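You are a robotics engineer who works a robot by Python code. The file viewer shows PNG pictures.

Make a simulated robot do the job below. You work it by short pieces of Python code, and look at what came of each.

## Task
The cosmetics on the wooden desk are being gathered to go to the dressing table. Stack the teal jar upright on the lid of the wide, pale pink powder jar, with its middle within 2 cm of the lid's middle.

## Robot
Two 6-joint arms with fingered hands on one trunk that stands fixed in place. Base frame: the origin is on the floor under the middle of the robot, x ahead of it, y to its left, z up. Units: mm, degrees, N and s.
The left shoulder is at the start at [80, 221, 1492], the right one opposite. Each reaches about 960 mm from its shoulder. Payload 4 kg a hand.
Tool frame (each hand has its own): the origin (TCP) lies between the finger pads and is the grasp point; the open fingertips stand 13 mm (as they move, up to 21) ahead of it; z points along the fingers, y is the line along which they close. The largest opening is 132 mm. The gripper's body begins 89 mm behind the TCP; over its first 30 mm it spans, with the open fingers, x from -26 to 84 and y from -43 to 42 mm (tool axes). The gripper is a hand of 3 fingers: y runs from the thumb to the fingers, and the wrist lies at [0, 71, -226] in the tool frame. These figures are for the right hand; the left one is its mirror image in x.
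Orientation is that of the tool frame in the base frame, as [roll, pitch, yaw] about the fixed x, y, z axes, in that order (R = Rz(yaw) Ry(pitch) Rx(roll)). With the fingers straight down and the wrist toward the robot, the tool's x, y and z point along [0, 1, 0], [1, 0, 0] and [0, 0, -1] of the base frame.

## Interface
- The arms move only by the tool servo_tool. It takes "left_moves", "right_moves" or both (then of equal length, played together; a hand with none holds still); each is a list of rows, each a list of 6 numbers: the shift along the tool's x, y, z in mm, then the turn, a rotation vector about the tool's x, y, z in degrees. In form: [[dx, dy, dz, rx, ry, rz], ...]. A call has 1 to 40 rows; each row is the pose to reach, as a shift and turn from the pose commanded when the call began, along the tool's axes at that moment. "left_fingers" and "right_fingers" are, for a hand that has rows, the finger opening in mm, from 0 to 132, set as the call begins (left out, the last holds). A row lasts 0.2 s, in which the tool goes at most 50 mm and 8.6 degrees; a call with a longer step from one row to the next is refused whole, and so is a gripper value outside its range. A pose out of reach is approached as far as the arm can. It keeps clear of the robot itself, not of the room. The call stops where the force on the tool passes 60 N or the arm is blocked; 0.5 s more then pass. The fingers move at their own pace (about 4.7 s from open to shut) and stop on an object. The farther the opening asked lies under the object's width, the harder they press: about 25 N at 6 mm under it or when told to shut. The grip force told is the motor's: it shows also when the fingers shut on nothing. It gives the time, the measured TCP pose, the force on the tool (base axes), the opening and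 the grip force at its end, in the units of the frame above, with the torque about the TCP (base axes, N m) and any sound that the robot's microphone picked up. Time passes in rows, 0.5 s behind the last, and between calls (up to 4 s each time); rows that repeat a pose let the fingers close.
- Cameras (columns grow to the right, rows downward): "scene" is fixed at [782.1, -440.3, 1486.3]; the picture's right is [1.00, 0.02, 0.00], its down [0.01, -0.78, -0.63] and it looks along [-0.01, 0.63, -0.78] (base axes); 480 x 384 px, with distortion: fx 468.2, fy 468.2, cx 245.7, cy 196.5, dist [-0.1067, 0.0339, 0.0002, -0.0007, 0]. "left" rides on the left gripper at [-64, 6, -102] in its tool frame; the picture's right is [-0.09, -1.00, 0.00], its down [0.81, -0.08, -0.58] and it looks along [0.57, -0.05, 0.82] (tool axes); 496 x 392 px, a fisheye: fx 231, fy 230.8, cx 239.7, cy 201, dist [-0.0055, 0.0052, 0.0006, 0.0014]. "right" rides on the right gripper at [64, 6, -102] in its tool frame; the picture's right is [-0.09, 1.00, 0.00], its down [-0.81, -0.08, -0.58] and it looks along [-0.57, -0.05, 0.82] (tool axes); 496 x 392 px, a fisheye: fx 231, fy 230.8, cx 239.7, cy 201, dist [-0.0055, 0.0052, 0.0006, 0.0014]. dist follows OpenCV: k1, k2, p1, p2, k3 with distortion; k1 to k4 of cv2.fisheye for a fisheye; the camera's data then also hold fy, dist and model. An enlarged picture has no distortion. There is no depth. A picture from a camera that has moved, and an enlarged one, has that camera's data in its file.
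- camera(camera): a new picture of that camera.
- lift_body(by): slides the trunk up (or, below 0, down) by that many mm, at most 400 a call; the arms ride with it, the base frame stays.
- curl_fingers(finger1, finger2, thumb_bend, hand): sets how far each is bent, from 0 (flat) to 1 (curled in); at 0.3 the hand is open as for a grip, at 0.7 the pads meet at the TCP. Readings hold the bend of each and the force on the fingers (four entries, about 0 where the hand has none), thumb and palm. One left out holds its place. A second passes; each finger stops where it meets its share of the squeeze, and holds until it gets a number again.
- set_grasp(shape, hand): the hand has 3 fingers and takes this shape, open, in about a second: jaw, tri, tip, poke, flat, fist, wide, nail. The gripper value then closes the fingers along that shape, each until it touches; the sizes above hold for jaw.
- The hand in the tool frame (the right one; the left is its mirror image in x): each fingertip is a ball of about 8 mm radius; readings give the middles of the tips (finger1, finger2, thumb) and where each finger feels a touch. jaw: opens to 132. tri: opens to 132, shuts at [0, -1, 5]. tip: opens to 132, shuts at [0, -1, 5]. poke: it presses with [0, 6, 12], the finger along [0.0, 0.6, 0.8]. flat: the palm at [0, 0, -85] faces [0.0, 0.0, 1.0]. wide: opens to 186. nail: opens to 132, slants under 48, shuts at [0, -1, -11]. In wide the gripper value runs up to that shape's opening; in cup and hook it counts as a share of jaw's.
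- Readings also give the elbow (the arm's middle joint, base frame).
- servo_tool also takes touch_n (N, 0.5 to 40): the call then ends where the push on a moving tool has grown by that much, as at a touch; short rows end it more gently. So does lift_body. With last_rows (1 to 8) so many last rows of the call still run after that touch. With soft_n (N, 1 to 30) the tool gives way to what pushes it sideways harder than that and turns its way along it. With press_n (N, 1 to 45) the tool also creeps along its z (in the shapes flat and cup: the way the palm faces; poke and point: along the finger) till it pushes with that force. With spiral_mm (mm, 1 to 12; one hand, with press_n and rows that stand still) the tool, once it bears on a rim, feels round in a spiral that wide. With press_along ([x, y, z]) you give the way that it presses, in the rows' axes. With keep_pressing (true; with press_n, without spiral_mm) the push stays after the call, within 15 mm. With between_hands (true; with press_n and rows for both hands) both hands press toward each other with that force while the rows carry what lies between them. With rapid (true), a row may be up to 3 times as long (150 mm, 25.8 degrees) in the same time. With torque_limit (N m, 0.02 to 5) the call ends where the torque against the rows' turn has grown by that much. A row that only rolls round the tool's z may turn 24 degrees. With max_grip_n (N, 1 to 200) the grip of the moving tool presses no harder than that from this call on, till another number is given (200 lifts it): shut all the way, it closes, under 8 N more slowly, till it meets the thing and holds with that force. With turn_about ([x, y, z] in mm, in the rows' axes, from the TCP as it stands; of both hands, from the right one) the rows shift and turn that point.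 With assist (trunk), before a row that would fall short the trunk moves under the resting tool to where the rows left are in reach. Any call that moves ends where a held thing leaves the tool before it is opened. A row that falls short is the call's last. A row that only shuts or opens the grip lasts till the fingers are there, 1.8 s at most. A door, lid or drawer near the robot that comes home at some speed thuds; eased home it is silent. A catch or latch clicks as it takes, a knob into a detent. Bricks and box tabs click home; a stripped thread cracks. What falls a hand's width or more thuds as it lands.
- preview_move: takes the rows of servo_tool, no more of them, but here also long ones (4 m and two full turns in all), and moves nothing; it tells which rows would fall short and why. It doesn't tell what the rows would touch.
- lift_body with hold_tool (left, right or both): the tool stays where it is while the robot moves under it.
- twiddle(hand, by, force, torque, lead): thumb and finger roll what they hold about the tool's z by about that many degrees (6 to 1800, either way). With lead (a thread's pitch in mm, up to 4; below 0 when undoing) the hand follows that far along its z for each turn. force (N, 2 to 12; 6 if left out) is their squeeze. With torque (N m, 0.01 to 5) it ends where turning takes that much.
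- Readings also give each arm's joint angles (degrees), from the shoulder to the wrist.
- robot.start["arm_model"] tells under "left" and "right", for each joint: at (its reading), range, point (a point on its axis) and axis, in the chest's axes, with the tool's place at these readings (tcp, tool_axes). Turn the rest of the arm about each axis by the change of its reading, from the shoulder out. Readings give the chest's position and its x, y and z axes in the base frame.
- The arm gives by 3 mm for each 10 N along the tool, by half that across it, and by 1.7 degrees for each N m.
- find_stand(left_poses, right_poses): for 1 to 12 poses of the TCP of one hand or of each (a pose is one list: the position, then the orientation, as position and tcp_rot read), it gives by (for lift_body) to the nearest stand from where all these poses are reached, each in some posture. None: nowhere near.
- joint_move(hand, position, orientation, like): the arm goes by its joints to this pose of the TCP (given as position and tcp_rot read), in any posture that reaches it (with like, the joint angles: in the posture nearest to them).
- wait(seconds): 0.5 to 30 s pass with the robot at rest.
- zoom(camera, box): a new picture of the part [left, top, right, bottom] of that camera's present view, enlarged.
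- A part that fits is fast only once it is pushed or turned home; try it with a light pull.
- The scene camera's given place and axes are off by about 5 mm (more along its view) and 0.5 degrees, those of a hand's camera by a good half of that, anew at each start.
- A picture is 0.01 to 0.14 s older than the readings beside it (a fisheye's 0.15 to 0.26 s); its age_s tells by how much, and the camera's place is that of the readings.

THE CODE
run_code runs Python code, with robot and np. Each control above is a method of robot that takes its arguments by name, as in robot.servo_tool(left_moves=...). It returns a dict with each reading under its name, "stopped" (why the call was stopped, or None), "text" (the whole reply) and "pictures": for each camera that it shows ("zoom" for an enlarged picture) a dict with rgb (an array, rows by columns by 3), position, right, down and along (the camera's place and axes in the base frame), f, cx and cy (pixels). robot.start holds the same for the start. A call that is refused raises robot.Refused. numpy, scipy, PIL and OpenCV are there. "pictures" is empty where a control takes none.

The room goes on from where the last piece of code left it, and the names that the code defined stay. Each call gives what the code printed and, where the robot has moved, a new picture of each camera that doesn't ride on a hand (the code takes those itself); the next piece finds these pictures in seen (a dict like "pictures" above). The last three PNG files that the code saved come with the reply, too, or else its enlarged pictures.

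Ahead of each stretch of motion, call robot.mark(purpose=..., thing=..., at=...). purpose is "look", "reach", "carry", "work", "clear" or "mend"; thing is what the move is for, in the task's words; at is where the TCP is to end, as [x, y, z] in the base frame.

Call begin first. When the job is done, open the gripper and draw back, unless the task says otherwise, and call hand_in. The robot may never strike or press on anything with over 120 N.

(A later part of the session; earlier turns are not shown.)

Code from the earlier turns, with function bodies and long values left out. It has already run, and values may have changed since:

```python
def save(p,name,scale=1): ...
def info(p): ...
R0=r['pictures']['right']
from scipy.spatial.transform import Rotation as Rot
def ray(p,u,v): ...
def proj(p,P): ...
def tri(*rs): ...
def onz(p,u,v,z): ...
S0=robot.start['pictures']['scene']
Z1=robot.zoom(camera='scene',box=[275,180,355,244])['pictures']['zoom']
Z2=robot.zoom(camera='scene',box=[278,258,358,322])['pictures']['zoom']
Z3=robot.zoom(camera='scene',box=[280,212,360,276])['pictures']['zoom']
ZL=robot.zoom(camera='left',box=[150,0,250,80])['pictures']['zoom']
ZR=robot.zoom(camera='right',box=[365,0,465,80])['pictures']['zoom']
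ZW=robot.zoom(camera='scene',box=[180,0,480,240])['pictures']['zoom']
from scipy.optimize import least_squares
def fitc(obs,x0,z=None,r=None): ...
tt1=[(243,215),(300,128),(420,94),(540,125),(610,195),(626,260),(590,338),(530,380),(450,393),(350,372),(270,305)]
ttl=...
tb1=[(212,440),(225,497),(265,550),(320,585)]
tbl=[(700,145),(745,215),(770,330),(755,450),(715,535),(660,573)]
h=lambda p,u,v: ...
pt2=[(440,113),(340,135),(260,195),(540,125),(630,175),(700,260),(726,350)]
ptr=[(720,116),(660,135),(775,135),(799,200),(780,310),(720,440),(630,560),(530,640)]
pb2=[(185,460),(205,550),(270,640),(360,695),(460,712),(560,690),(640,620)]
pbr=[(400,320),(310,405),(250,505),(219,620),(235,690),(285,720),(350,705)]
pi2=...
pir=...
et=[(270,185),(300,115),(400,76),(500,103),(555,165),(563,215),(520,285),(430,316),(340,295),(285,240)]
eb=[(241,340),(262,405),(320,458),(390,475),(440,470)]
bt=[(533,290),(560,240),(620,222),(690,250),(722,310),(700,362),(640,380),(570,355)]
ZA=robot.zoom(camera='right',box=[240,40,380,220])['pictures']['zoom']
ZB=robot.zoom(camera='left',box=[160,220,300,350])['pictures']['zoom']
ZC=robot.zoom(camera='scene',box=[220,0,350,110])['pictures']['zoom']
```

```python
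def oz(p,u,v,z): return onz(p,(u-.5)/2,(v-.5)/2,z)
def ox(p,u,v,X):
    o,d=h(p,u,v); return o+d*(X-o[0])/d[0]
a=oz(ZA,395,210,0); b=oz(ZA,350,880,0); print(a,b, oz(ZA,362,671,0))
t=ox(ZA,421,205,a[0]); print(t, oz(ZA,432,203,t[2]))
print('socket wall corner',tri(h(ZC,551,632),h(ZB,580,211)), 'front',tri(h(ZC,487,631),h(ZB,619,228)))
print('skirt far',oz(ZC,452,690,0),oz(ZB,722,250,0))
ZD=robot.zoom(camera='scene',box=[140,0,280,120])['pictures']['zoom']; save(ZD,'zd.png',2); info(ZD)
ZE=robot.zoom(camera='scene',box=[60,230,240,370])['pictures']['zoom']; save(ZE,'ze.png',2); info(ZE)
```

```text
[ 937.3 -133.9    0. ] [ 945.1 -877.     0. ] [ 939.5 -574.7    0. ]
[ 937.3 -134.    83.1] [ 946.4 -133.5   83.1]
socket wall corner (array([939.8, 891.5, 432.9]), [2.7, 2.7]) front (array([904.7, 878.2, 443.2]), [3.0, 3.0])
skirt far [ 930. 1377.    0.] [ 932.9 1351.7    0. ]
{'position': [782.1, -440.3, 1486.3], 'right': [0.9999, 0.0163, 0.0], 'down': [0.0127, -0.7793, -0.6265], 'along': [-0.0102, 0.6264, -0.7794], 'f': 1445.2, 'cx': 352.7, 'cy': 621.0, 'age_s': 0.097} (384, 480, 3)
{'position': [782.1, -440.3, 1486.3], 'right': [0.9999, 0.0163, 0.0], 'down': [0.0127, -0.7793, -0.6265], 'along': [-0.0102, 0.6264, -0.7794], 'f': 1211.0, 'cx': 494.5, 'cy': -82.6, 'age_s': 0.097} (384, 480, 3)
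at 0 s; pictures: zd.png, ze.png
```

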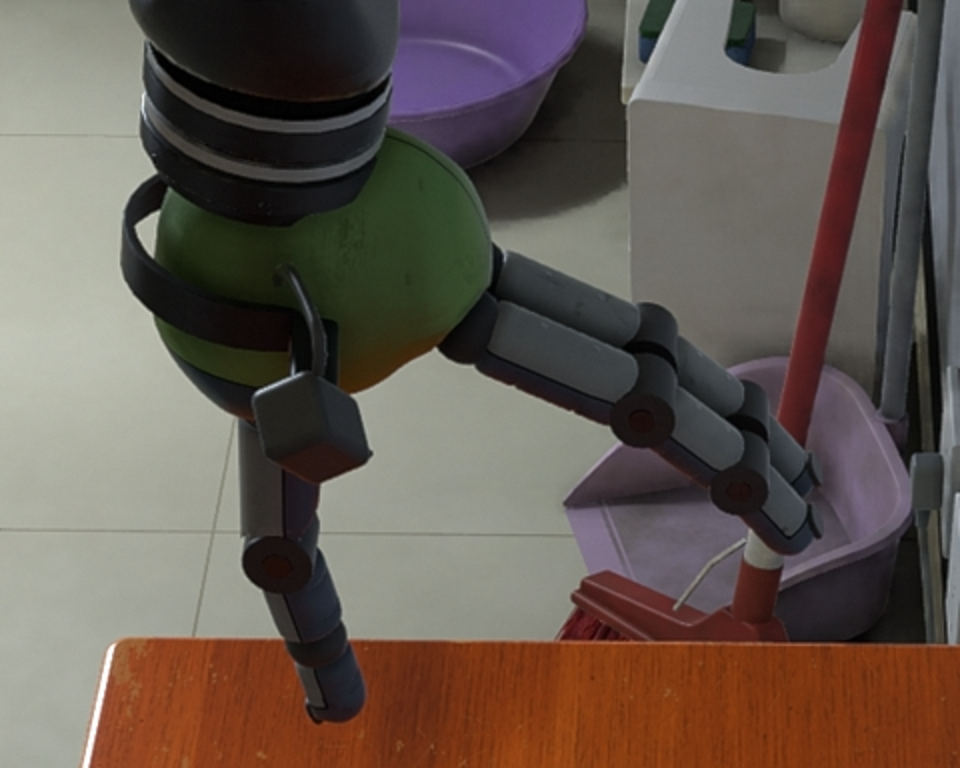

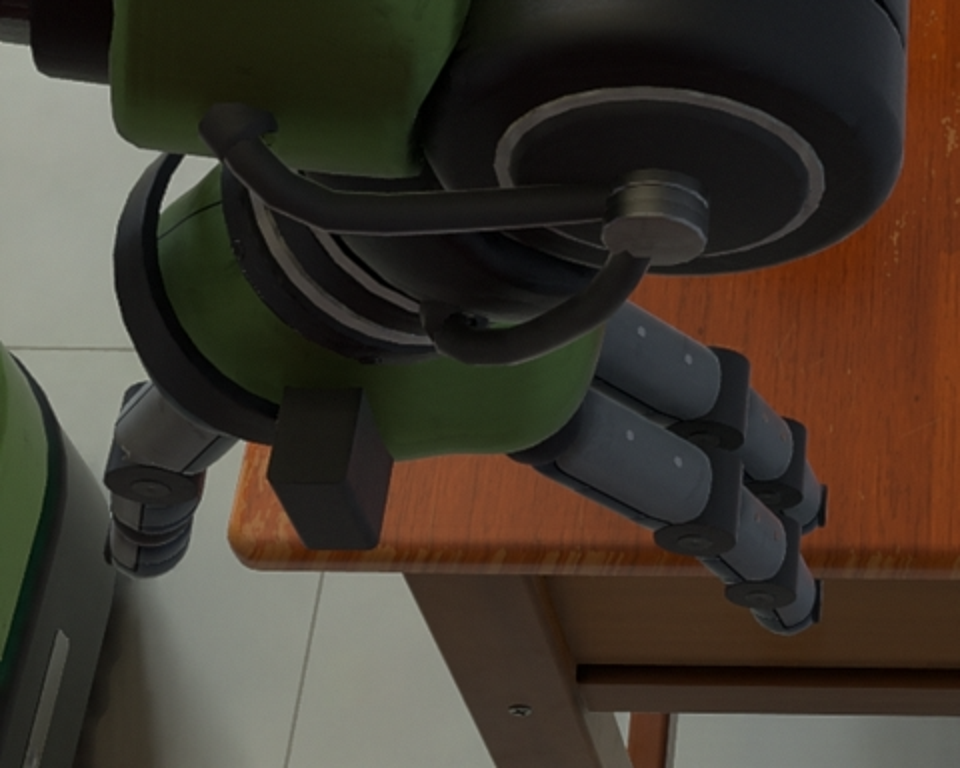

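```python
AM=robot.start['arm_model']
def fk(side,q,chest):
    m=AM[side]; R=np.eye(3); t=np.zeros(3); pts=[]; axs=[]
    for i in range(7):
        ax=np.array(m['axis'][i]); p=np.array(m['point'][i])
        pts.append(R@p+t+chest); axs.append(R@ax)
        if np.linalg.norm(ax)<.5: continue
        Ri=Rot.from_rotvec(ax/np.linalg.norm(ax)*np.radians(q[i]-m['at'][i])).as_matrix()
        t=t+R@(p-Ri@p); R=R@Ri
    return R@np.array(m['tcp'])+t+chest, R@np.array(m['tool_axes']).T, np.array(pts), np.array(axs)
def ik(side,P,R,chest,q0):
    m=AM[side]; idx=[0,1,3,4,5,6]
    lo=np.array([m['range'][i][0] for i in idx],float); hi=np.array([m['range'][i][1] for i in idx],float); lo[2]=12.5
    def full(x):
        q=np.zeros(7); q[idx]=x; return q
    def res(x):
        p,r,_,_=fk(side,full(x),chest); return np.r_[p-P,300*Rot.from_matrix(r@R.T).as_rotvec()]
    s=least_squares(res,np.clip(np.array(q0,float)[idx],lo+.1,hi-.1),bounds=(lo,hi))
    return full(s.x),np.linalg.norm(s.fun)
def Rt(psi,p):
    a,b=np.radians(psi),np.radians(p)
    z=np.array([np.cos(a)*np.cos(b),np.sin(a)*np.cos(b),-np.sin(b)]); y=np.array([-np.sin(a),np.cos(a),0])
    return np.stack([np.cross(y,z),y,z],1)
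rpy=lambda R: Rot.from_matrix(R).as_euler('xyz',degrees=True)
Rm=lambda e: Rot.from_euler('xyz',e,degrees=True).as_matrix()
CH=np.array(robot.start['chest position'])
RL=Rm(robot.start['left_tcp_rot']); PL=np.array(robot.start['left_position'])
for nm,u,v,y in [('base',466,328,199),('mid',641,420,198),('dist',738,490,199),('tip',790,530,210),('th mid',278,567,209),('th dist',316,650,211),('th tip',337,697,221)]:
    o,d=h(ZD,u,v); X=o+d*(y-o[1])/d[1]; print(nm,RL.T@(X-PL))
for psi,p in [(-40,15),(-40,22),(-40,30),(-43,15),(-43,22),(-43,30)]:
    R1=Rt(psi,p); P1=np.array([895,92,794])-10*R1[:,2]
    R2=Rt(25,p); P2=np.array([893,-78,838])-10*R2[:,2]
    fs=robot.find_stand(left_poses=[list(P1)+list(rpy(R1)),list(P2)+list(rpy(R2))])
    print(psi,p,fs['text'].replace('\n',' | '))
    for dz in (-450,-500,-550):
        for P,R,q0 in ((P1,R1,[5,70,0,35,-70,-80,0]),(P2,R2,[-30,70,0,45,45,-30,-90])):
            q,e=ik('left',P,R,CH+[0,0,dz],q0); pts=fk('left',q,CH+[0,0,dz])[2]
            print('   ',dz,q,round(e,1),'elbow',pts[3],'wrist',pts[5])
```

```text
base [-22.   33.5 -95.7]
mid [-23.   59.5 -51.5]
dist [-22.   71.1 -19.6]
tip [-11.   73.6   5.9]
th mid [-12.  -57.9 -50.3]
th dist [-10.  -66.5 -19.7]
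th tip [ -0.  -76.7   4.3]
-40 15 by: None
    -450 [  5.9  61.3   0.   27.8  78.6 -86.8   9.7] 0.0 elbow [426.4 257.4 897.1] wrist [766.1 292.4 855.1]
    -450 [-29.9  53.5   0.   50.8 151.2  29.3 -51.7] 0.0 elbow [361.8  60.  850.6] wrist [ 656.9 -110.1  899.1]
    -500 [  5.9  60.5   0.   37.9  78.2 -88.7  18.8] 0.0 elbow [424.1 257.1 841.7] wrist [766.1 292.4 855.1]
    -500 [-29.9  55.7   0.   54.8 155.7  35.  -57. ] 0.0 elbow [368.1  56.4 813.6] wrist [ 656.9 -110.1  899.1]
    -550 [  5.9  62.    0.   43.1  78.1 -90.1  25.4] 0.0 elbow [428.  257.6 801.2] wrist [766.1 292.4 855.1]
    -550 [-29.9  59.    0.   57.  158.4  39.9 -60.4] 0.0 elbow [376.4  51.6 782.6] wrist [ 656.9 -110.1  899.1]
-40 22 by: None
    -450 [  5.4  63.4   0.   28.3  73.2 -88.1  17. ] 0.0 elbow [431.5 254.6 909.4] wrist [773.1 286.6 882.3]
    -450 [-29.3  55.8   0.   50.8 159.7  35.5 -55.1] 0.0 elbow [370.1  59.5 864. ] wrist [ 665.1 -106.3  926.4]
    -500 [  5.4  63.3   0.   36.8  73.1 -90.6  25.1] 0.0 elbow [431.3 254.6 858.7] wrist [773.1 286.6 882.3]
    -500 [-29.3  58.5   0.   53.9 162.2  41.  -58.2] 0.0 elbow [377.2  55.5 830. ] wrist [ 665.1 -106.3  926.4]
    -550 [  5.4  65.3   0.   41.   73.3 -92.4  31.1] 0.0 elbow [435.9 255.  821.6] wrist [773.1 286.6 882.3]
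    -550 [-29.3  62.1   0.   55.2 163.7  45.8 -60.3] 0.0 elbow [385.5  50.9 801.8] wrist [ 665.1 -106.3  926.4]
-40 30 by: None
    -450 [  4.5  68.4   0.   22.8  67.4 -89.3  22.2] 0.0 elbow [442.3 250.3 941.2] wrist [784.1 277.3 911.9]
    -450 [-28.9  60.1   0.   46.7 164.   40.8 -53.6] 7.7 elbow [382.2  55.5 889.6] wrist [ 678.2 -108.   953.4]
    -500 [  4.5  68.2   0.   31.7  67.6 -92.6  30.2] 0.0 elbow [441.8 250.3 889.4] wrist [784.1 277.3 911.9]
    -500 [-29.2  63.5   0.   48.1 164.   45.6 -54.4] 11.7 elbow [388.7  49.8 860.3] wrist [ 678.  -112.1  952.5]
    -550 [  4.5  70.6   0.   35.1  67.9 -94.8  35.6] 0.0 elbow [445.8 250.6 854.8] wrist [784.1 277.3 911.9]
    -550 [-29.4  67.8   0.   47.9 164.   49.6 -55.2] 14.7 elbow [395.7  44.2 836.8] wrist [ 678.  -115.2  951.9]
-43 15 by: None
    -450 [  6.3  68.8   0.   12.5  78.6 -88.2   1.5] 3.4 elbow [442.  261.5 943.7] wrist [772.7 297.8 856.1]
    -450 [-29.9  53.5   0.   50.8 151.2  29.3 -51.7] 0.0 elbow [361.8  60.  850.6] wrist [ 656.9 -110.1  899.1]
    -500 [  6.3  65.3   0.   28.2  78.6 -91.   13.3] 0.0 elbow [435.1 261.  871.2] wrist [776.7 298.9 855.1]
    -500 [-29.9  55.7   0.   54.8 155.7  35.  -57. ] 0.0 elbow [368.1  56.4 813.6] wrist [ 656.9 -110.1  899.1]
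    -550 [  6.3  65.7   0.   35.5  78.8 -92.6  21. ] 0.0 elbow [436.1 261.1 824.2] wrist [776.7 298.9 855.1]
    -550 [-29.9  59.    0.   57.  158.4  39.9 -60.4] 0.0 elbow [376.4  51.6 782.6] wrist [ 656.9 -110.1  899.1]
-43 22 by: None
    -450 [  5.7  71.1   0.   12.5  73.3 -88.7   8.3] 2.9 elbow [445.8 258.3 957.8] wrist [780.  291.8 883. ]
    -450 [-29.3  55.8   0.   50.8 159.7  35.5 -55.1] 0.0 elbow [370.1  59.5 864. ] wrist [ 665.1 -106.3  926.4]
    -500 [  5.8  68.2   0.   26.8  73.4 -92.4  19.2] 0.0 elbow [441.1 258.1 889.4] wrist [783.4 292.7 882.3]
    -500 [-29.3  58.5   0.   53.9 162.2  41.  -58.2] 0.0 elbow [377.2  55.5 830. ] wrist [ 665.1 -106.3  926.4]
    -550 [  5.8  69.2   0.   32.9  73.8 -94.4  26.2] 0.0 elbow [443.  258.3 846.2] wrist [783.4 292.7 882.3]
    -550 [-29.3  62.1   0.   55.2 163.7  45.8 -60.3] 0.0 elbow [385.5  50.9 801.8] wrist [ 665.1 -106.3  926.4]
-43 30 by: None
    -450 [  4.8  73.5   0.   12.5  67.3 -89.7  16.1] 5.7 elbow [449.6 252.9 973.3] wrist [787.1 281.3 912.7]
    -450 [-28.9  60.1   0.   46.7 164.   40.8 -53.6] 7.7 elbow [382.2  55.5 889.6] wrist [ 678.2 -108.   953.4]
    -500 [  4.9  76.1   0.   15.3  67.5 -92.5  21.1] 0.0 elbow [452.3 253.6 940.3] wrist [794.  282.8 911.9]
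    -500 [-29.2  63.5   0.   48.1 164.   45.6 -54.4] 11.7 elbow [388.7  49.8 860.3] wrist [ 678.  -112.1  952.5]
    -550 [  4.9  75.7   0.   24.4  68.1 -95.8  29.2] 0.0 elbow [452.  253.6 887.9] wrist [794.  282.8 911.9]
    -550 [-29.4  67.8   0.   47.9 164.   49.6 -55.2] 14.7 elbow [395.7  44.2 836.8] wrist [ 678.  -115.2  951.9]
at 0 s; pictures: scene
```

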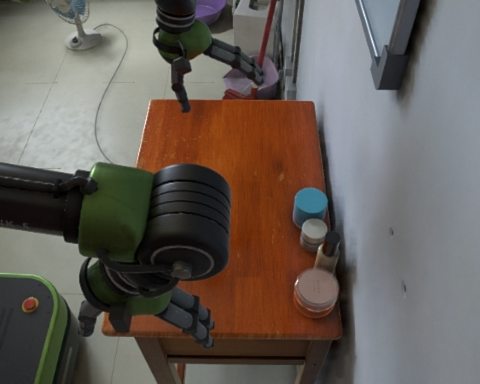

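```python
def row(P0,R0_,P,R):
    return [float(v) for v in np.r_[R0_.T@(np.array(P)-P0), np.degrees(Rot.from_matrix(R0_.T@R).as_rotvec())]]
for psi,p in [(0,22),(-20,22),(-30,22),(-35,22),(-40,22),(0,45),(-20,45)]:
    R1=Rt(psi,p); P1=np.array([895,92,794])-10*R1[:,2]
    print('pick',psi,p,robot.find_stand(left_poses=[list(P1)+list(rpy(R1))])['text'], robot.find_stand(left_poses=[list(P1+[0,0,500])+list(rpy(R1))])['text'])
for psi,p in [(25,22),(25,45),(10,22)]:
    R2=Rt(psi,p); P2=np.array([893,-78,838])-10*R2[:,2]
    print('place',psi,p,robot.find_stand(left_poses=[list(P2)+list(rpy(R2))])['text'],robot.find_stand(left_poses=[list(P2+[0,0,500])+list(rpy(R2))])['text'])
R1=Rt(-40,22); P1=np.array([895,92,794])-10*R1[:,2]
for dz in (0,450,500,550):
    print(dz,robot.preview_move(left_moves=[row(PL,RL,P1-100*R1[:,2]+[0,0,dz],R1),row(PL,RL,P1+[0,0,dz],R1)])['text'])
```

```text
pick 0 22 by: -600.0 by: -100.0
pick -20 22 by: -600.0 by: -100.0
pick -30 22 by: -600.0 by: -100.0
pick -35 22 by: -600.0 by: -100.0
pick -40 22 by: None by: None
pick 0 45 by: -500.0 by: 0.0
pick -20 45 by: -500.0 by: 0.0
place 25 22 by: -500.0 by: 0.0
place 25 45 by: None by: None
place 10 22 by: -500.0 by: 0.0
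0 left hand would fall short: row 1, 2 (row 1: the arm is stretched; short by 106.0 mm and 48.0 degrees; the last pose is in reach with the trunk moved by -450.0 mm; with assist the robot looks for a place from which the rows are in reach)
left fingertips at the last pose, as now bent (base frame): [[942.0, 149.0, 810.0], [935.0, 155.0, 787.0], [842.0, 38.0, 799.0]]
450 every row is in reach
left fingertips at the last pose, as now bent (base frame): [[942.0, 149.0, 1260.0], [935.0, 155.0, 1237.0], [842.0, 38.0, 1249.0]]
500 every row is in reach
left fingertips at the last pose, as now bent (base frame): [[942.0, 149.0, 1310.0], [935.0, 155.0, 1287.0], [842.0, 38.0, 1299.0]]
550 left hand would fall short: row 1 (row 1: joint 5 at its end (1 is at the shoulder); short by 318.0 mm and 55.0 degrees; another posture of the arm reaches the last pose; with assist the robot looks for a place from which the rows are in reach)
left fingertips at the last pose, as now bent (base frame): [[942.0, 149.0, 1360.0], [935.0, 155.0, 1337.0], [842.0, 38.0, 1349.0]]
at 0 s; pictures: scene
```

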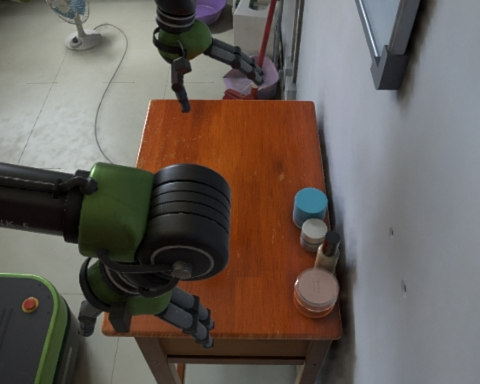

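```python
from scipy.spatial.transform import Slerp
from scipy.interpolate import CubicSpline, PchipInterpolator
def slerp(Ra,Rb,s): return Ra@Rot.from_rotvec(s*Rot.from_matrix(Ra.T@Rb).as_rotvec()).as_matrix()
ease=lambda n: [(1-np.cos(np.pi*(i+1)/n))/2 for i in range(n)]
PSI,PIT=-42,20
RG=Rt(PSI,PIT); TEAL=np.array([895,92,791.]); PG=TEAL-9*RG[:,2]
def show(P,R,dz,q):
    q,e=ik('left',P,R,CH+[0,0,dz],q); pts=fk('left',q,CH+[0,0,dz])[2]
    print(dz,np.array(P),q,round(e,1),'elb',pts[3],'wr',pts[5]); return q
P1=np.array([765,195,945.]); R1=slerp(RL,RG,0.62)
q=np.array(robot.start['left_joint angles'])
for s in (.33,.66,1): q=show(PL+s*(P1-PL),slerp(RL,R1,s),0,q)
for dz in (-100,-200,-300,-400): q=show(P1,R1,dz,q)
P2=P1-[0,0,70]; PP=PG-60*RG[:,2]
for s in (0,.33,.66,1): q=show(P2+s*(PP-P2),slerp(R1,RG,s),-470,q)
q=show(PG,RG,-470,q)
for C,psi in [([890,96,830],-42),([860,60,860],-25),([845,-10,862],0),([860,-70,858],20),([893,-78,850],25),([893,-78,835],25)]:
    R=Rt(psi,PIT); q=show(np.array(C)-9*R[:,2],R,-470,q)
q=show(np.array([893,-78,835])-110*R[:,2],R,-470,q)
PR=np.array(robot.start['right_position']); RR=Rm(robot.start['right_tcp_rot'])
n=11
Lrows=[row(PL,RL,PL+s*(P1-PL),slerp(RL,R1,s)) for s in ease(n)]
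# the right arm swings out about its shoulder's upright axis
def swing(a):
    Rz=Rot.from_euler('z',a,degrees=True).as_matrix(); c=np.array([80,-220,0.])
    return c+Rz@(PR-c), Rz@RR
Rrows=[row(PR,RR,*swing(-7*s)) for s in ease(n)]
print(swing(-7)[0])
print(robot.preview_move(left_moves=Lrows,right_moves=Rrows)['text'])
up=np.array([0,0,470.])
rows=[row(PL,RL,P1,R1),row(PL,RL,P2+up,R1),row(PL,RL,PP+up,RG),row(PL,RL,PG+up,RG)]
for C,psi in [([890,96,830],-42),([860,60,860],-25),([845,-10,862],0),([860,-70,858],20),([893,-78,850],25),([893,-78,835],25)]:
    R=Rt(psi,PIT); rows.append(row(PL,RL,np.array(C)-9*R[:,2]+up,R))
print(robot.preview_move(left_moves=rows,right_moves=[Rrows[-1]]*len(rows))['text'])
print('robot base front', tri(ray(S0,31,304),ray(R0,178/2,39/2)), onz(S0,78,340,250))
```

```text
0 [739.7 212.4 955. ] [  4.4  39.3   0.   48.8  15.  -99.2   0. ] 0.0 elb [ 347.4  242.  1227. ] wr [ 687.1  267.9 1178.8]
0 [752.1 203.8 950.1] [  8.3  42.7   0.   37.9  29.6 -93.1  -2.9] 0.0 elb [ 360.6  262.4 1243.5] wr [ 688.8  310.1 1151.6]
0 [765. 195. 945.] [ 11.4  52.1   0.   12.5  45.2 -82.8 -13.7] 5.0 elb [ 394.1  284.8 1293.1] wr [ 681.6  342.6 1113.2]
-100 [765. 195. 945.] [  11.5   41.     0.    51.1   46.3 -102.7    5.8] 0.0 elb [ 350.4  276.3 1135.1] wr [ 686.8  344.6 1110.6]
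-200 [765. 195. 945.] [  11.5   42.4    0.    65.3   50.1 -113.1   18. ] 0.0 elb [ 356.4  277.5 1041.8] wr [ 686.8  344.6 1110.6]
-300 [765. 195. 945.] [  10.8   46.4    0.    71.9   54.9 -115.    28.1] 29.5 elb [373.7 277.7 962.2] wr [ 686.6  337.7 1092.2]
-400 [765. 195. 945.] [  10.5   52.5    0.    75.2   60.2 -115.    37.9] 59.0 elb [396.2 280.  895. ] wr [ 684.7  333.4 1074.8]
-470 [765. 195. 875.] [  10.5   52.5    0.    75.2   60.2 -115.    37.9] 59.0 elb [396.2 280.  825. ] wr [ 684.7  333.4 1004.8]
-470 [792.  175.3 855.1] [  11.    54.3    0.    68.6   65.2 -115.    37.4] 6.3 elb [401.8 284.3 835.7] wr [703.3 343.2 990.6]
-470 [819.  155.7 835.1] [  10.5   53.7    0.    61.5   70.  -106.5   34. ] 0.0 elb [400.4 280.9 832.2] wr [720.  340.3 944.8]
-470 [846.8 135.4 814.6] [  9.4  53.9   0.   52.1  76.1 -97.1  28.1] 0.0 elb [402.  274.6 833.1] wr [736.5 329.8 891.8]
-470 [888.7  97.7 794.1] [  5.8  66.6   0.   23.2  74.8 -89.5  13.3] 0.0 elb [438.2 257.8 909.5] wr [778.4 292.  871.3]
-470 [883.7 101.7 833.1] [  6.1  63.7   0.   35.6  75.  -92.4  22.3] 0.0 elb [431.8 259.4 891.4] wr [773.4 296.  910.3]
-470 [852.3  63.6 863.1] [ -0.4  46.5   0.   75.1  64.2 -79.   50.6] 0.0 elb [379.3 219.5 792.6] wr [690.  217.2 940.3]
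-470 [836.5 -10.  865.1] [-16.5  40.6   0.   86.9  29.1 -58.   79.7] 0.0 elb [342.9 144.3 763.1] wr [624.5  60.7 942.3]
-470 [852.1 -72.9 861.1] [-28.8  48.8   0.   70.1  -9.6 -44.8 111.9] 0.0 elb [350.6  73.9 805.1] wr [628.7 -79.  938.3]
-470 [885.3 -81.6 853.1] [-29.4  56.7   0.   53.1 -20.4 -37.3 123.1] 0.0 elb [372.2  57.4 849.3] wr [ 663.3 -107.1  930.3]
-470 [885.3 -81.6 838.1] [-29.4  55.9   0.   52.  -21.3 -35.6 124.2] 0.0 elb [370.1  58.6 844.8] wr [ 663.3 -107.1  915.3]
-470 [ 799.3 -121.7  872.6] [-36.6  48.7   0.   72.6 -25.1 -50.4 125.3] 0.0 elb [327.3  38.9 804. ] wr [ 577.3 -147.2  949.9]
[ 654.  -285.3  948.6]
left hand would fall short: row 11 (row 11: the arm is stretched; short by 3.0 mm and 2.0 degrees; the last pose is in reach with the trunk moved by -150.0 mm; with assist the robot looks for a place from which the rows are in reach)
left fingertips at the last pose, as now bent (base frame): [[828.0, 225.0, 975.0], [823.0, 241.0, 958.0], [709.0, 151.0, 923.0]]
right fingertips at the last pose, as now bent (base frame): [[727.0, -283.0, 946.0], [724.0, -307.0, 946.0], [577.0, -277.0, 947.0]]
left hand would fall short: row 1, 2, 3 (row 1: the arm is stretched; short by 4.0 mm and 3.0 degrees; another posture of the arm reaches the last pose; with assist the robot looks for a place from which the rows are in reach)
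left fingertips at the last pose, as now bent (base frame): [[862.0, -11.0, 1320.0], [854.0, -14.0, 1298.0], [920.0, -148.0, 1309.0]]
right fingertips at the last pose, as now bent (base frame): [[727.0, -283.0, 946.0], [724.0, -307.0, 946.0], [577.0, -277.0, 947.0]]
robot base front (array([168.4, 118. , 289.5]), [3.8, 3.8]) [310.3  36.3 250. ]
at 0 s; pictures: scene
```

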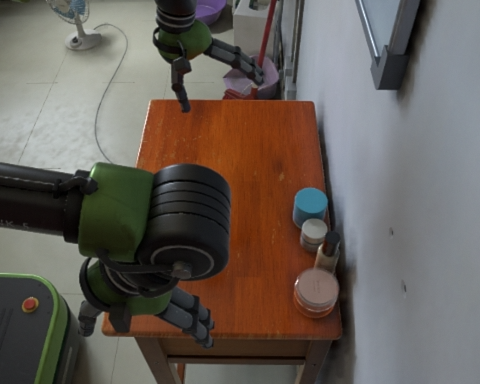

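```python
def ang(Ra,Rb): return np.degrees(np.linalg.norm(Rot.from_matrix(Ra.T@Rb).as_rotvec()))
res=[]
for psi in (-20,-27,-35,-42):
  for p in (20,28):
    for roll in (0,12):
      for P in ([745,190,970],[765,175,985],[780,160,1000],[750,150,975],[790,150,1020]):
        R=Rt(psi,p)@Rot.from_euler('z',roll,degrees=True).as_matrix()
        P=np.array(P,float)
        q0,e0=ik('left',P,R,CH,[8,50,0,30,60,-70,0])
        q1,e1=ik('left',P,R,CH+[0,0,-340],[8,50,0,70,60,-90,30])
        if e0<.5 and e1<.5 and q0[3]>22 and q1[5]>-110:
            res.append((ang(RL,R)+ang(R,RG),psi,p,roll,P,q0,q1))
for r_ in sorted(res,key=lambda r:r[0])[:30]: print(*[round(r_[0])]+list(r_[1:]))
```

```text
79 -35 28 12 [765. 175. 985.] [ 12.   36.1   0.   41.5  61.5 -86.6  -1.3] [  12.    44.8    0.    84.7   68.7 -109.7   45.9]
79 -35 28 12 [ 780.  160. 1000.] [ 10.3  38.2   0.   40.4  61.7 -85.6   0.3] [  10.3   47.8    0.    81.8   67.8 -108.5   46.4]
79 -35 28 12 [750. 150. 975.] [  9.8  31.7   0.   47.4  61.8 -85.4   1. ] [   9.8   41.4    0.    89.6   68.  -108.7   48. ]
79 -35 28 12 [ 790.  150. 1020.] [  9.2  39.    0.   42.6  61.7 -86.    3.4] [   9.1   50.7    0.    79.7   67.5 -108.    47.6]
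80 -42 28 0 [750. 150. 975.] [ 11.4  39.6   0.   31.1  67.8 -89.3  -1.4] [  11.4   43.     0.    83.9   76.6 -107.9   52.6]
81 -42 20 12 [750. 150. 975.] [ 11.9  40.5   0.   26.7  66.3 -87.3 -19.1] [  11.9   41.     0.    84.9   74.8 -108.6   36.6]
82 -35 20 12 [745. 190. 970.] [ 15.1  33.4   0.   38.7  67.3 -86.  -13.1] [  15.1   37.8    0.    90.    73.3 -106.2   39.4]
82 -35 20 12 [765. 175. 985.] [ 13.1  36.4   0.   36.1  67.8 -84.4 -12. ] [  13.1   41.1    0.    86.5   72.2 -104.6   39.8]
82 -35 20 12 [ 780.  160. 1000.] [ 11.3  38.2   0.   35.6  68.1 -83.2 -10.2] [  11.3   43.9    0.    84.    71.3 -103.4   40.4]
82 -35 20 12 [750. 150. 975.] [ 10.9  31.6   0.   42.7  68.1 -83.1  -9.5] [  10.9   37.7    0.    91.2   71.3 -103.4   41.5]
82 -35 20 12 [ 790.  150. 1020.] [ 10.2  38.3   0.   38.9  68.  -83.5  -6.6] [  10.1   46.8    0.    82.3   70.9 -102.9   41.8]
85 -35 28 0 [745. 190. 970.] [ 14.6  33.4   0.   41.4  68.8 -87.5   3.8] [  14.5   39.9    0.    89.    75.1 -105.5   55.4]
85 -35 28 0 [765. 175. 985.] [ 12.6  36.5   0.   38.6  69.2 -85.8   4.8] [  12.6   43.3    0.    85.3   73.9 -103.9   55.5]
85 -35 28 0 [ 780.  160. 1000.] [ 10.9  38.4   0.   37.8  69.5 -84.6   6.4] [  10.8   46.1    0.    82.6   72.9 -102.6   56. ]
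85 -35 28 0 [750. 150. 975.] [ 10.4  31.9   0.   45.   69.6 -84.4   7.1] [  10.4   39.8    0.    90.1   72.9 -102.7   57.3]
85 -35 28 0 [ 790.  150. 1020.] [  9.7  38.9   0.   40.4  69.5 -84.7   9.7] [   9.7   49.     0.    80.7   72.5 -102.1   57.2]
85 -27 28 12 [745. 190. 970.] [ 12.6  26.9   0.   54.6  62.1 -82.    5.5] [  12.6   38.2    0.    94.9   65.6 -106.    51.6]
85 -27 28 12 [765. 175. 985.] [ 10.7  29.7   0.   52.6  62.1 -80.6   7.1] [  10.6   41.6    0.    91.2   64.3 -104.6   52. ]
85 -27 28 12 [ 780.  160. 1000.] [  8.9  31.7   0.   51.8  62.  -79.6   9. ] [   8.9   44.5    0.    88.4   63.3 -103.5   52.7]
85 -27 28 12 [750. 150. 975.] [  8.3  26.1   0.   56.7  62.2 -78.8   8.7] [   8.3   38.4    0.    95.6   63.2 -103.6   53.8]
85 -27 28 12 [ 790.  150. 1020.] [  7.7  32.7   0.   53.4  61.6 -79.9  12. ] [   7.7   47.5    0.    86.4   62.8 -103.2   53.9]
86 -35 20 0 [745. 190. 970.] [ 15.6  35.    0.   33.3  74.9 -86.6  -8.2] [  15.6   36.4    0.    89.9   79.  -100.8   48.4]
86 -35 20 0 [765. 175. 985.] [ 13.6  38.1   0.   30.5  75.6 -84.9  -7.5] [ 13.6  39.7   0.   86.6  77.8 -99.3  48.7]
86 -35 20 0 [ 780.  160. 1000.] [ 11.8  39.7   0.   30.2  76.1 -83.6  -5.7] [ 11.8  42.5   0.   84.2  76.9 -97.9  49.3]
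86 -35 20 0 [750. 150. 975.] [ 11.4  32.7   0.   38.4  76.1 -83.5  -4.5] [ 11.4  36.2   0.   91.2  76.7 -97.8  50.2]
86 -35 20 0 [ 790.  150. 1020.] [ 10.6  39.3   0.   34.7  76.  -83.5  -1.5] [ 10.6  45.2   0.   82.6  76.3 -97.3  50.7]
89 -27 20 12 [745. 190. 970.] [ 13.7  26.3   0.   50.8  68.7 -79.4  -5.1] [  13.6   34.3    0.    96.6   68.5 -100.3   44.8]
89 -27 20 12 [765. 175. 985.] [ 11.6  28.9   0.   49.1  68.8 -77.8  -3.4] [ 11.6  37.6   0.   93.3  67.3 -98.9  45.4]
89 -27 20 12 [ 780.  160. 1000.] [  9.8  30.6   0.   48.8  68.8 -76.7  -1.4] [  9.8  40.5   0.   90.8  66.2 -97.7  46.3]
89 -27 20 12 [750. 150. 975.] [  9.3  25.2   0.   53.4  69.  -75.9  -2.1] [  9.2  34.4   0.   97.5  66.  -97.6  47. ]
at 0 s; pictures: none, as the robot has not moved
```

```python
def st(r,side='left'):
    print('stopped',r['stopped'],'t',r['t'])
    for k in ('position','tcp_rot','ft_force','ft_torque','grip_width','grip_force','finger forces','fingertips','joint angles','elbow'): print(' ',k,r.get(side+'_'+k))
    print('  right',r.get('right_position'),r.get('right_ft_force'),'chest',r.get('chest position'))
    extra=[l for l in r['text'].split('\n') if not l.startswith(('left_','right_','t:','chest','trunk'))]; print(extra)
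def pose(r,side='left'): return np.array(r[side+'_position']),Rm(r[side+'_tcp_rot'])
P1=np.array([768,178,982.]); R1=Rt(-35,23)@Rot.from_euler('z',9,degrees=True).as_matrix()
q=np.array(robot.start['left_joint angles'])
for s in (.33,.66,1): q=show(PL+s*(P1-PL),slerp(RL,R1,s),0,q)
for dz in (-120,-240,-350): q=show(P1,R1,dz,q)
n=14
Lrows=[row(PL,RL,PL+s*(P1-PL),slerp(RL,R1,s)) for s in ease(n)]
Rrows=[row(PR,RR,*swing(-7*s)) for s in ease(n)]
pv=robot.preview_move(left_moves=Lrows,right_moves=Rrows)['text']; print(pv)
if 'short' not in pv:
    robot.mark(purpose='reach',thing='teal jar',at=[float(v) for v in PG])
    r=robot.servo_tool(left_moves=Lrows,right_moves=Rrows,left_fingers=72); st(r)
    print(r['pictures'].keys())
    Rc=robot.camera(camera='right')['pictures']['right']; save(Rc,'r1.png',2)
    L1=robot.camera(camera='left')['pictures']['left']; save(L1,'l1.png',2)
```

```text
0 [740.7 206.8 967.3] [  6.   36.5   0.   54.   22.  -99.1   1.9] 0.0 elb [ 333.7  248.  1214.4] wr [ 674.3  283.6 1180.8]
0 [754.1 192.6 974.5] [ 10.7  36.1   0.   48.1  43.8 -92.    0.3] 0.0 elb [ 328.8  268.3 1212.6] wr [ 659.7  330.5 1141.8]
0 [768. 178. 982.] [ 13.1  38.    0.   33.9  67.4 -84.6  -8.3] 0.0 elb [ 335.6  280.8 1221.3] wr [ 641.4  351.8 1080.4]
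-120 [768. 178. 982.] [ 13.1  32.    0.   65.   67.2 -94.4  14.8] 0.0 elb [ 306.3  273.9 1075.1] wr [ 641.4  351.8 1080.4]
-240 [768. 178. 982.] [  13.1   35.6    0.    79.2   69.5 -101.    31.5] 0.0 elb [323.9 278.  970.2] wr [ 641.4  351.8 1080.4]
-350 [768. 178. 982.] [  13.1   43.2    0.    85.3   72.5 -105.5   44.8] 0.0 elb [358.4 286.  896.1] wr [ 641.4  351.8 1080.4]
every row is in reach
left fingertips at the last pose, as now bent (base frame): [[820.0, 228.0, 1004.0], [814.0, 237.0, 982.0], [725.0, 118.0, 972.0]]
right fingertips at the last pose, as now bent (base frame): [[727.0, -283.0, 946.0], [724.0, -307.0, 946.0], [577.0, -277.0, 947.0]]
stopped None t 4.1
  position [767.7, 177.8, 985.0]
  tcp_rot [159.9, 65.1, 123.0]
  ft_force [-0.5, 0.1, -0.4]
  ft_torque [-0.02, -0.02, 0.01]
  grip_width 71.7
  grip_force 0.1
  finger forces [0.0, 0.0, 0.0, 0.0, 0.0, 0.0]
  fingertips [[-12.4, 43.7, 5.4], [11.6, 44.3, 4.4], [0.6, -44.8, 3.4]]
  joint angles [13.2, 36.4, 0.0, 38.4, 67.1, -85.8, -6.0]
  elbow [325.1, 278.1, 1210.1]
  right [655.5, -286.5, 949.8] [-0.3, 0.7, 0.2] chest [6.1, 1.0, 1491.8]
["left joints allow a turn about the tool's z of: [180.0, -200.0]", "right joints allow a turn about the tool's z of: [170.0, -170.0]"]
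dict_keys([])
at 4 s; pictures: scene, r1.png, l1.png
```

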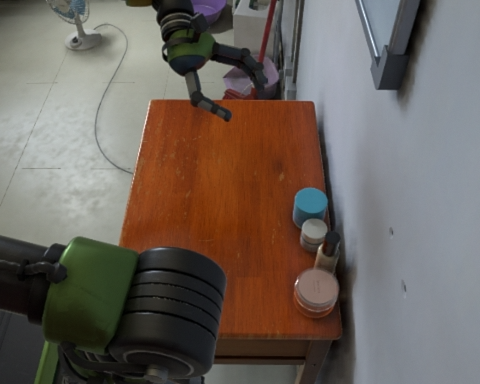

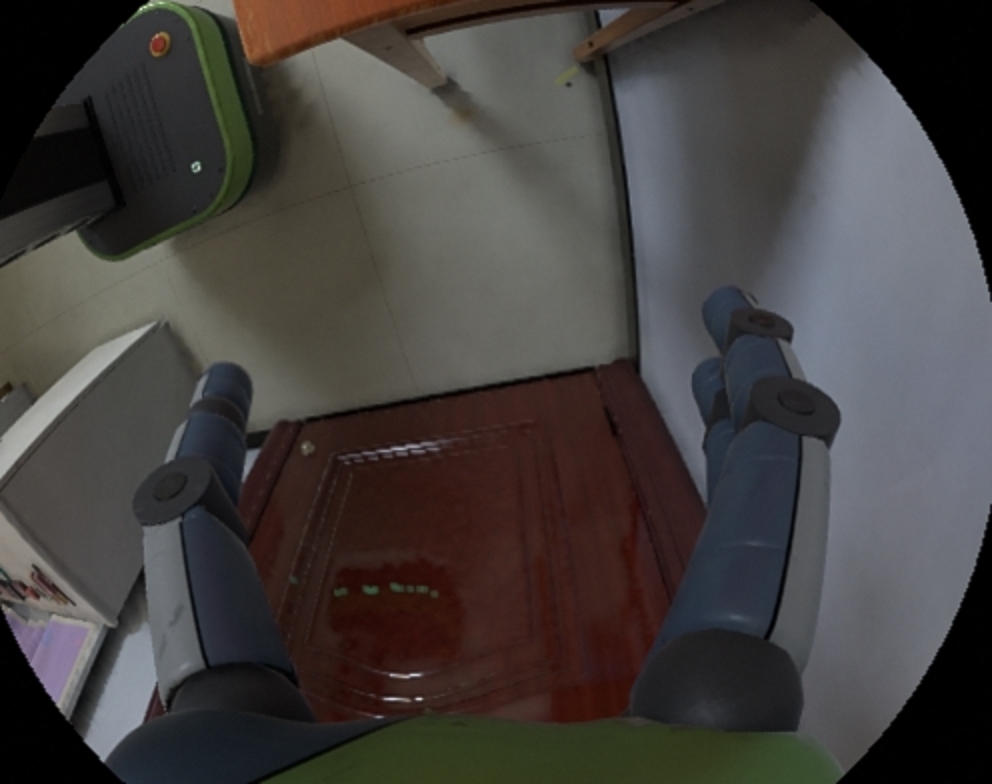

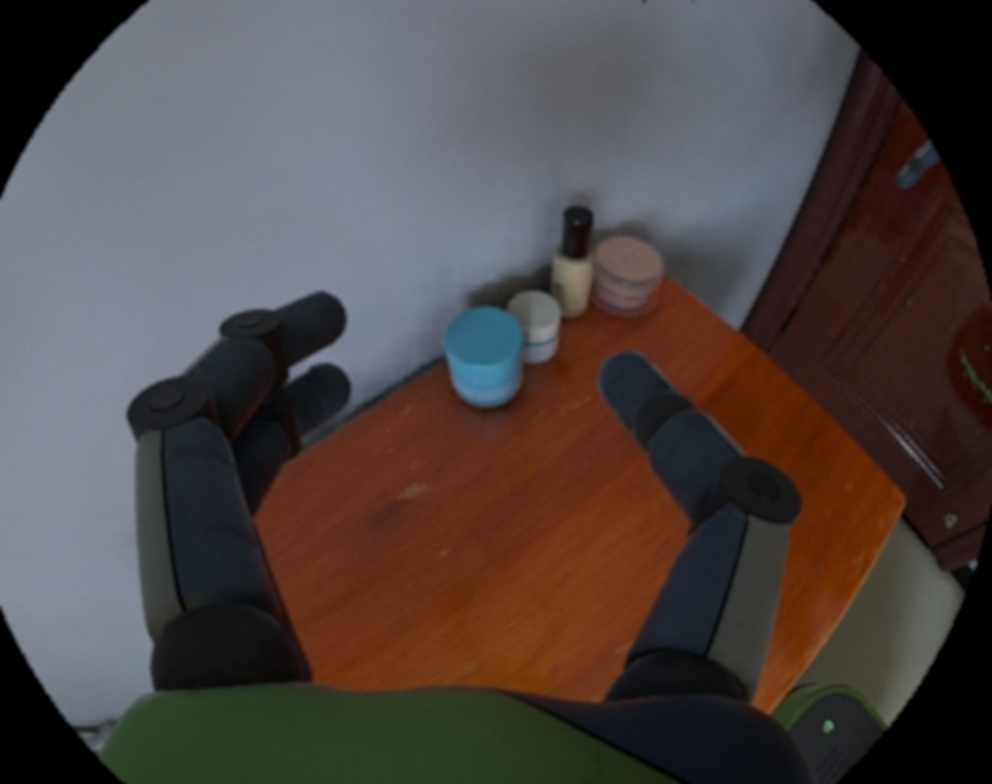

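```python
Y1=robot.zoom(camera='left',box=[212,92,342,212])['pictures']['zoom']; save(Y1,'y1.png',2); info(Y1)
Y2=robot.zoom(camera='left',box=[295,0,365,50])['pictures']['zoom']; save(Y2,'y2.png',2); info(Y2)
Y3=robot.zoom(camera='scene',box=[345,215,455,303])['pictures']['zoom']; save(Y3,'y3.png',2); info(Y3)
```

```text
{'position': [710.8, 212.9, 1083.9], 'right': [-0.5958, -0.8009, -0.0602], 'down': [-0.6649, 0.5339, -0.5223], 'along': [0.4504, -0.2712, -0.8506], 'f': 764.3, 'cx': 99.7, 'cy': 439.5, 'age_s': 0.237} (496, 496, 3)
{'position': [710.8, 212.9, 1083.9], 'right': [-0.5958, -0.8009, -0.0602], 'down': [-0.6649, 0.5339, -0.5223], 'along': [0.4504, -0.2712, -0.8506], 'f': 818.6, 'cx': -225.3, 'cy': 1140.4, 'age_s': 0.237} (496, 496, 3)
{'position': [782.1, -440.3, 1486.3], 'right': [0.9999, 0.0163, 0.0], 'down': [0.0127, -0.7793, -0.6265], 'along': [-0.0102, 0.6264, -0.7794], 'f': 1949.2, 'cx': -415.7, 'cy': -74.4, 'age_s': 0.1} (384, 480, 3)
at 4 s; pictures: y1.png, y2.png, y3.png
```

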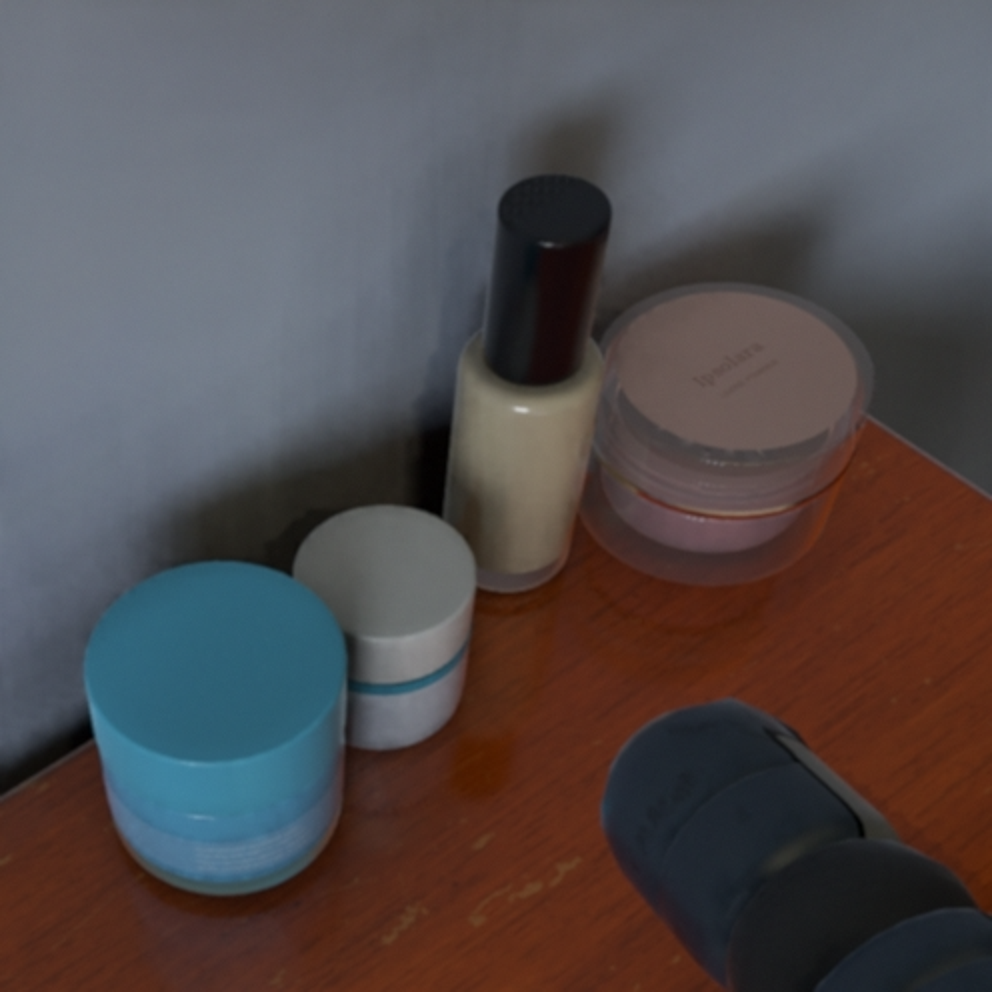

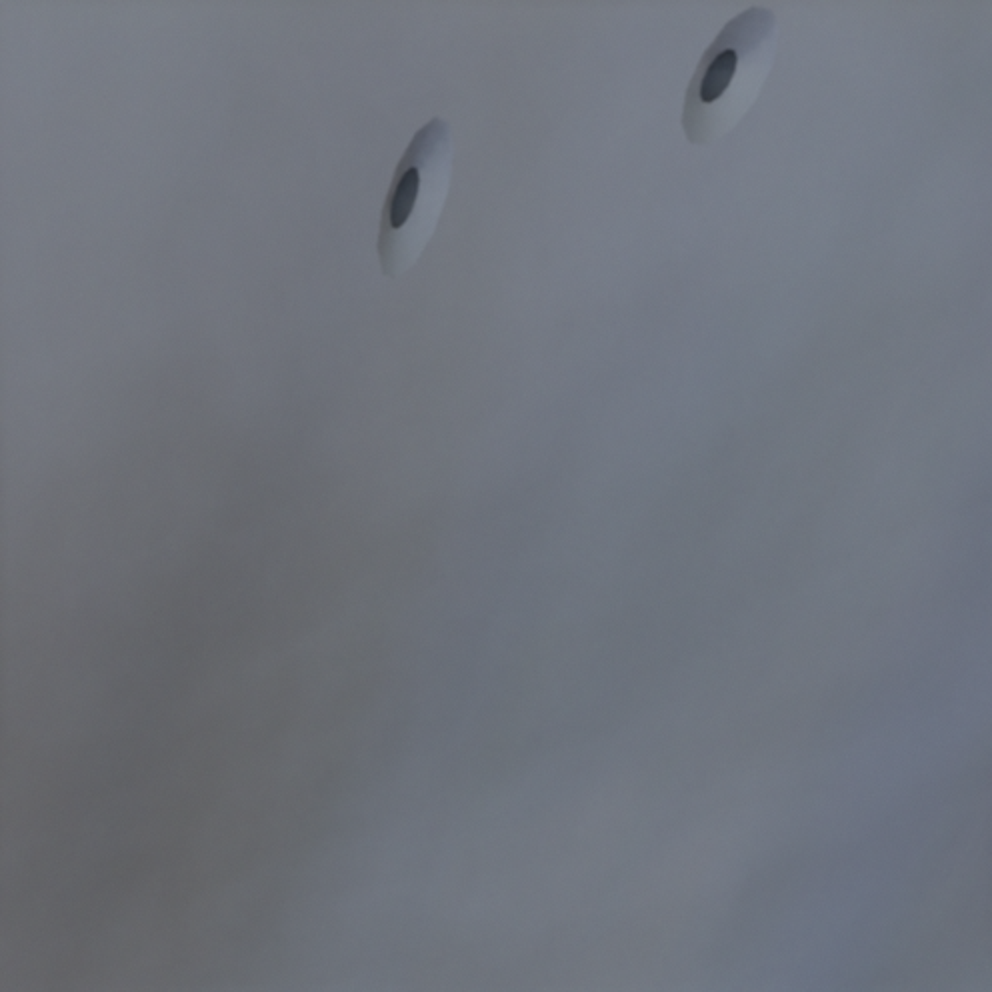

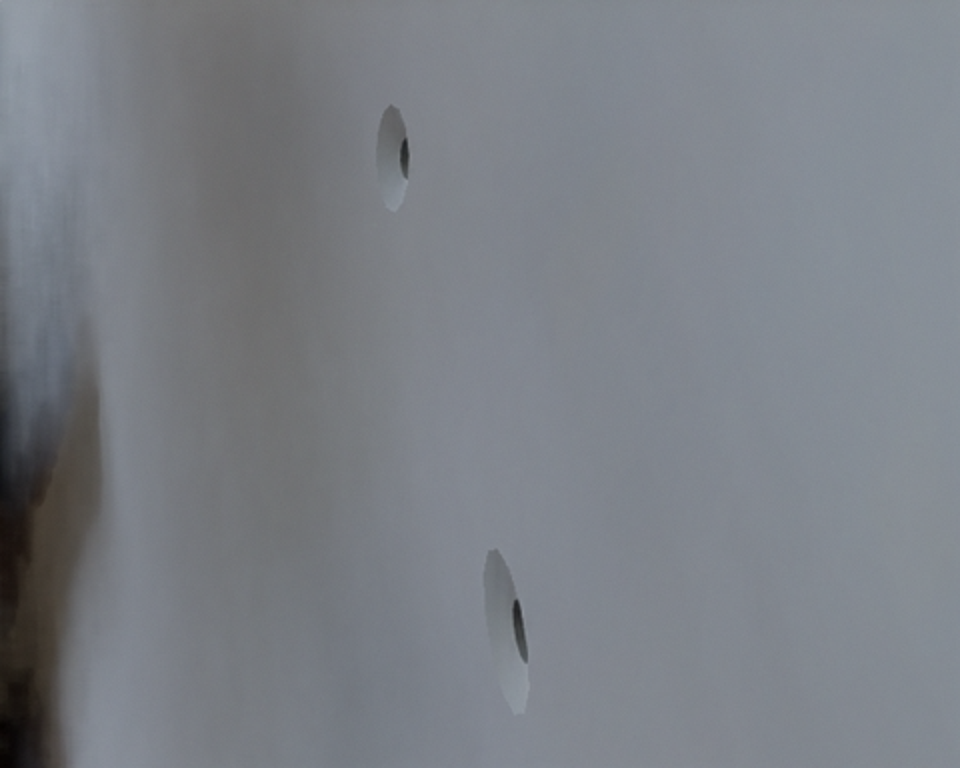

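```python
print('wall',tri(h(Y2,416,196),h(Y3,393,158)),tri(h(Y2,729,75),h(Y3,506,632)))
tty=[(85,665),(105,610),(160,572),(225,561),(290,577),(335,620),(346,665),(325,715),(280,748),(215,761),(145,748),(100,710)]
ety=[(293,570),(320,525),(385,505),(445,522),(476,570),(455,612),(385,638),(350,633)]
bty=[(498,210),(515,184),(555,174),(595,186),(611,212),(592,236),(550,244),(512,232)]
piy=[(617,365),(645,318),(690,296),(740,291),(800,307),(845,345),(857,385),(830,430),(740,450),(660,427)]
print('teal',fitc([(Z1,tt1),(Y1,tty)],[894,94,814,30]),fitc([(ZL,ttl),(Y1,tty)],[894,94,814,30]))
print('eye',fitc([(Z3,et),(Y1,ety)],[894,40,804,22]))
print('bottle',fitc([(Z3,bt),(Y1,bty)],[914,-20,864,12]))
print('powder',fitc([(Z2,pi2),(Y1,piy)],[894,-80,800,31]),fitc([(ZR,pir),(Y1,piy)],[894,-80,800,31]))
print('teal bottom',fitc([(Z1,tb1),(Y1,[(120,835),(160,878),(225,896),(290,875),(330,835)])],[894,94,760,30]))
r=robot.lift_body(by=-350,hold_tool='left'); st(r)
if r['stopped'] is None:
    r=robot.lift_body(by=-125); st(r)
L2=robot.camera(camera='left')['pictures']['left']; save(L2,'l2.png',2)
```

```text
wall (array([ 951.1, -125.2, 1029.9]), [1.2, 1.2]) (array([ 951.5, -200.9, 1033.1]), [1.5, 1.5])
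teal (array([894.5,  90.5, 819. ,  29.1]), 1.03) (array([892.9,  93.2, 821.9,  28.7]), 0.84)
eye (array([898.4,  36.5, 806.6,  21.7]), 1.25)
bottle (array([915.2, -23.1, 867.5,  12.5]), 1.04)
powder (array([894. , -78.2, 806.6,  30.7]), 0.92) (array([893.8, -78.4, 805.8,  30.9]), 1.43)
teal bottom (array([896.1,  88.9, 766.2,  31.5]), 1.26)
stopped None t 9.8
  position [766.8, 178.4, 986.1]
  tcp_rot [160.1, 65.2, 123.2]
  ft_force [-0.2, 0.2, -0.5]
  ft_torque [-0.01, -0.03, 0.01]
  grip_width 71.7
  grip_force 0.0
  finger forces [0.0, 0.0, 0.1, 0.0, 0.1, 0.0]
  fingertips [[-12.4, 43.7, 5.4], [11.6, 44.3, 4.4], [0.6, -44.8, 3.4]]
  joint angles [13.2, 43.7, 0.0, 86.4, 73.0, -106.1, 46.0]
  elbow [359.1, 285.7, 897.0]
  right [653.7, -286.3, 599.2] [0.1, -0.2, -0.2] chest [4.1, 0.7, 1141.8]
[]
stopped None t 12.0
  position [767.7, 177.8, 861.1]
  tcp_rot [160.1, 65.2, 123.2]
  ft_force [0.7, 0.1, 0.6]
  ft_torque [0.04, -0.01, 0.01]
  grip_width 71.7
  grip_force 0.0
  finger forces [0.1, 0.0, 0.0, 0.1, 0.0, 0.0]
  fingertips [[-12.4, 43.7, 5.4], [11.6, 44.3, 4.4], [0.6, -44.8, 3.4]]
  joint angles [13.2, 43.6, 0.0, 86.3, 72.9, -106.1, 45.8]
  elbow [357.7, 289.8, 771.2]
  right [654.5, -287.9, 476.4] [-0.1, 0.9, 1.0] chest [4.8, 0.7, 1018.2]
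[]
at 12 s; pictures: scene, l2.png
```

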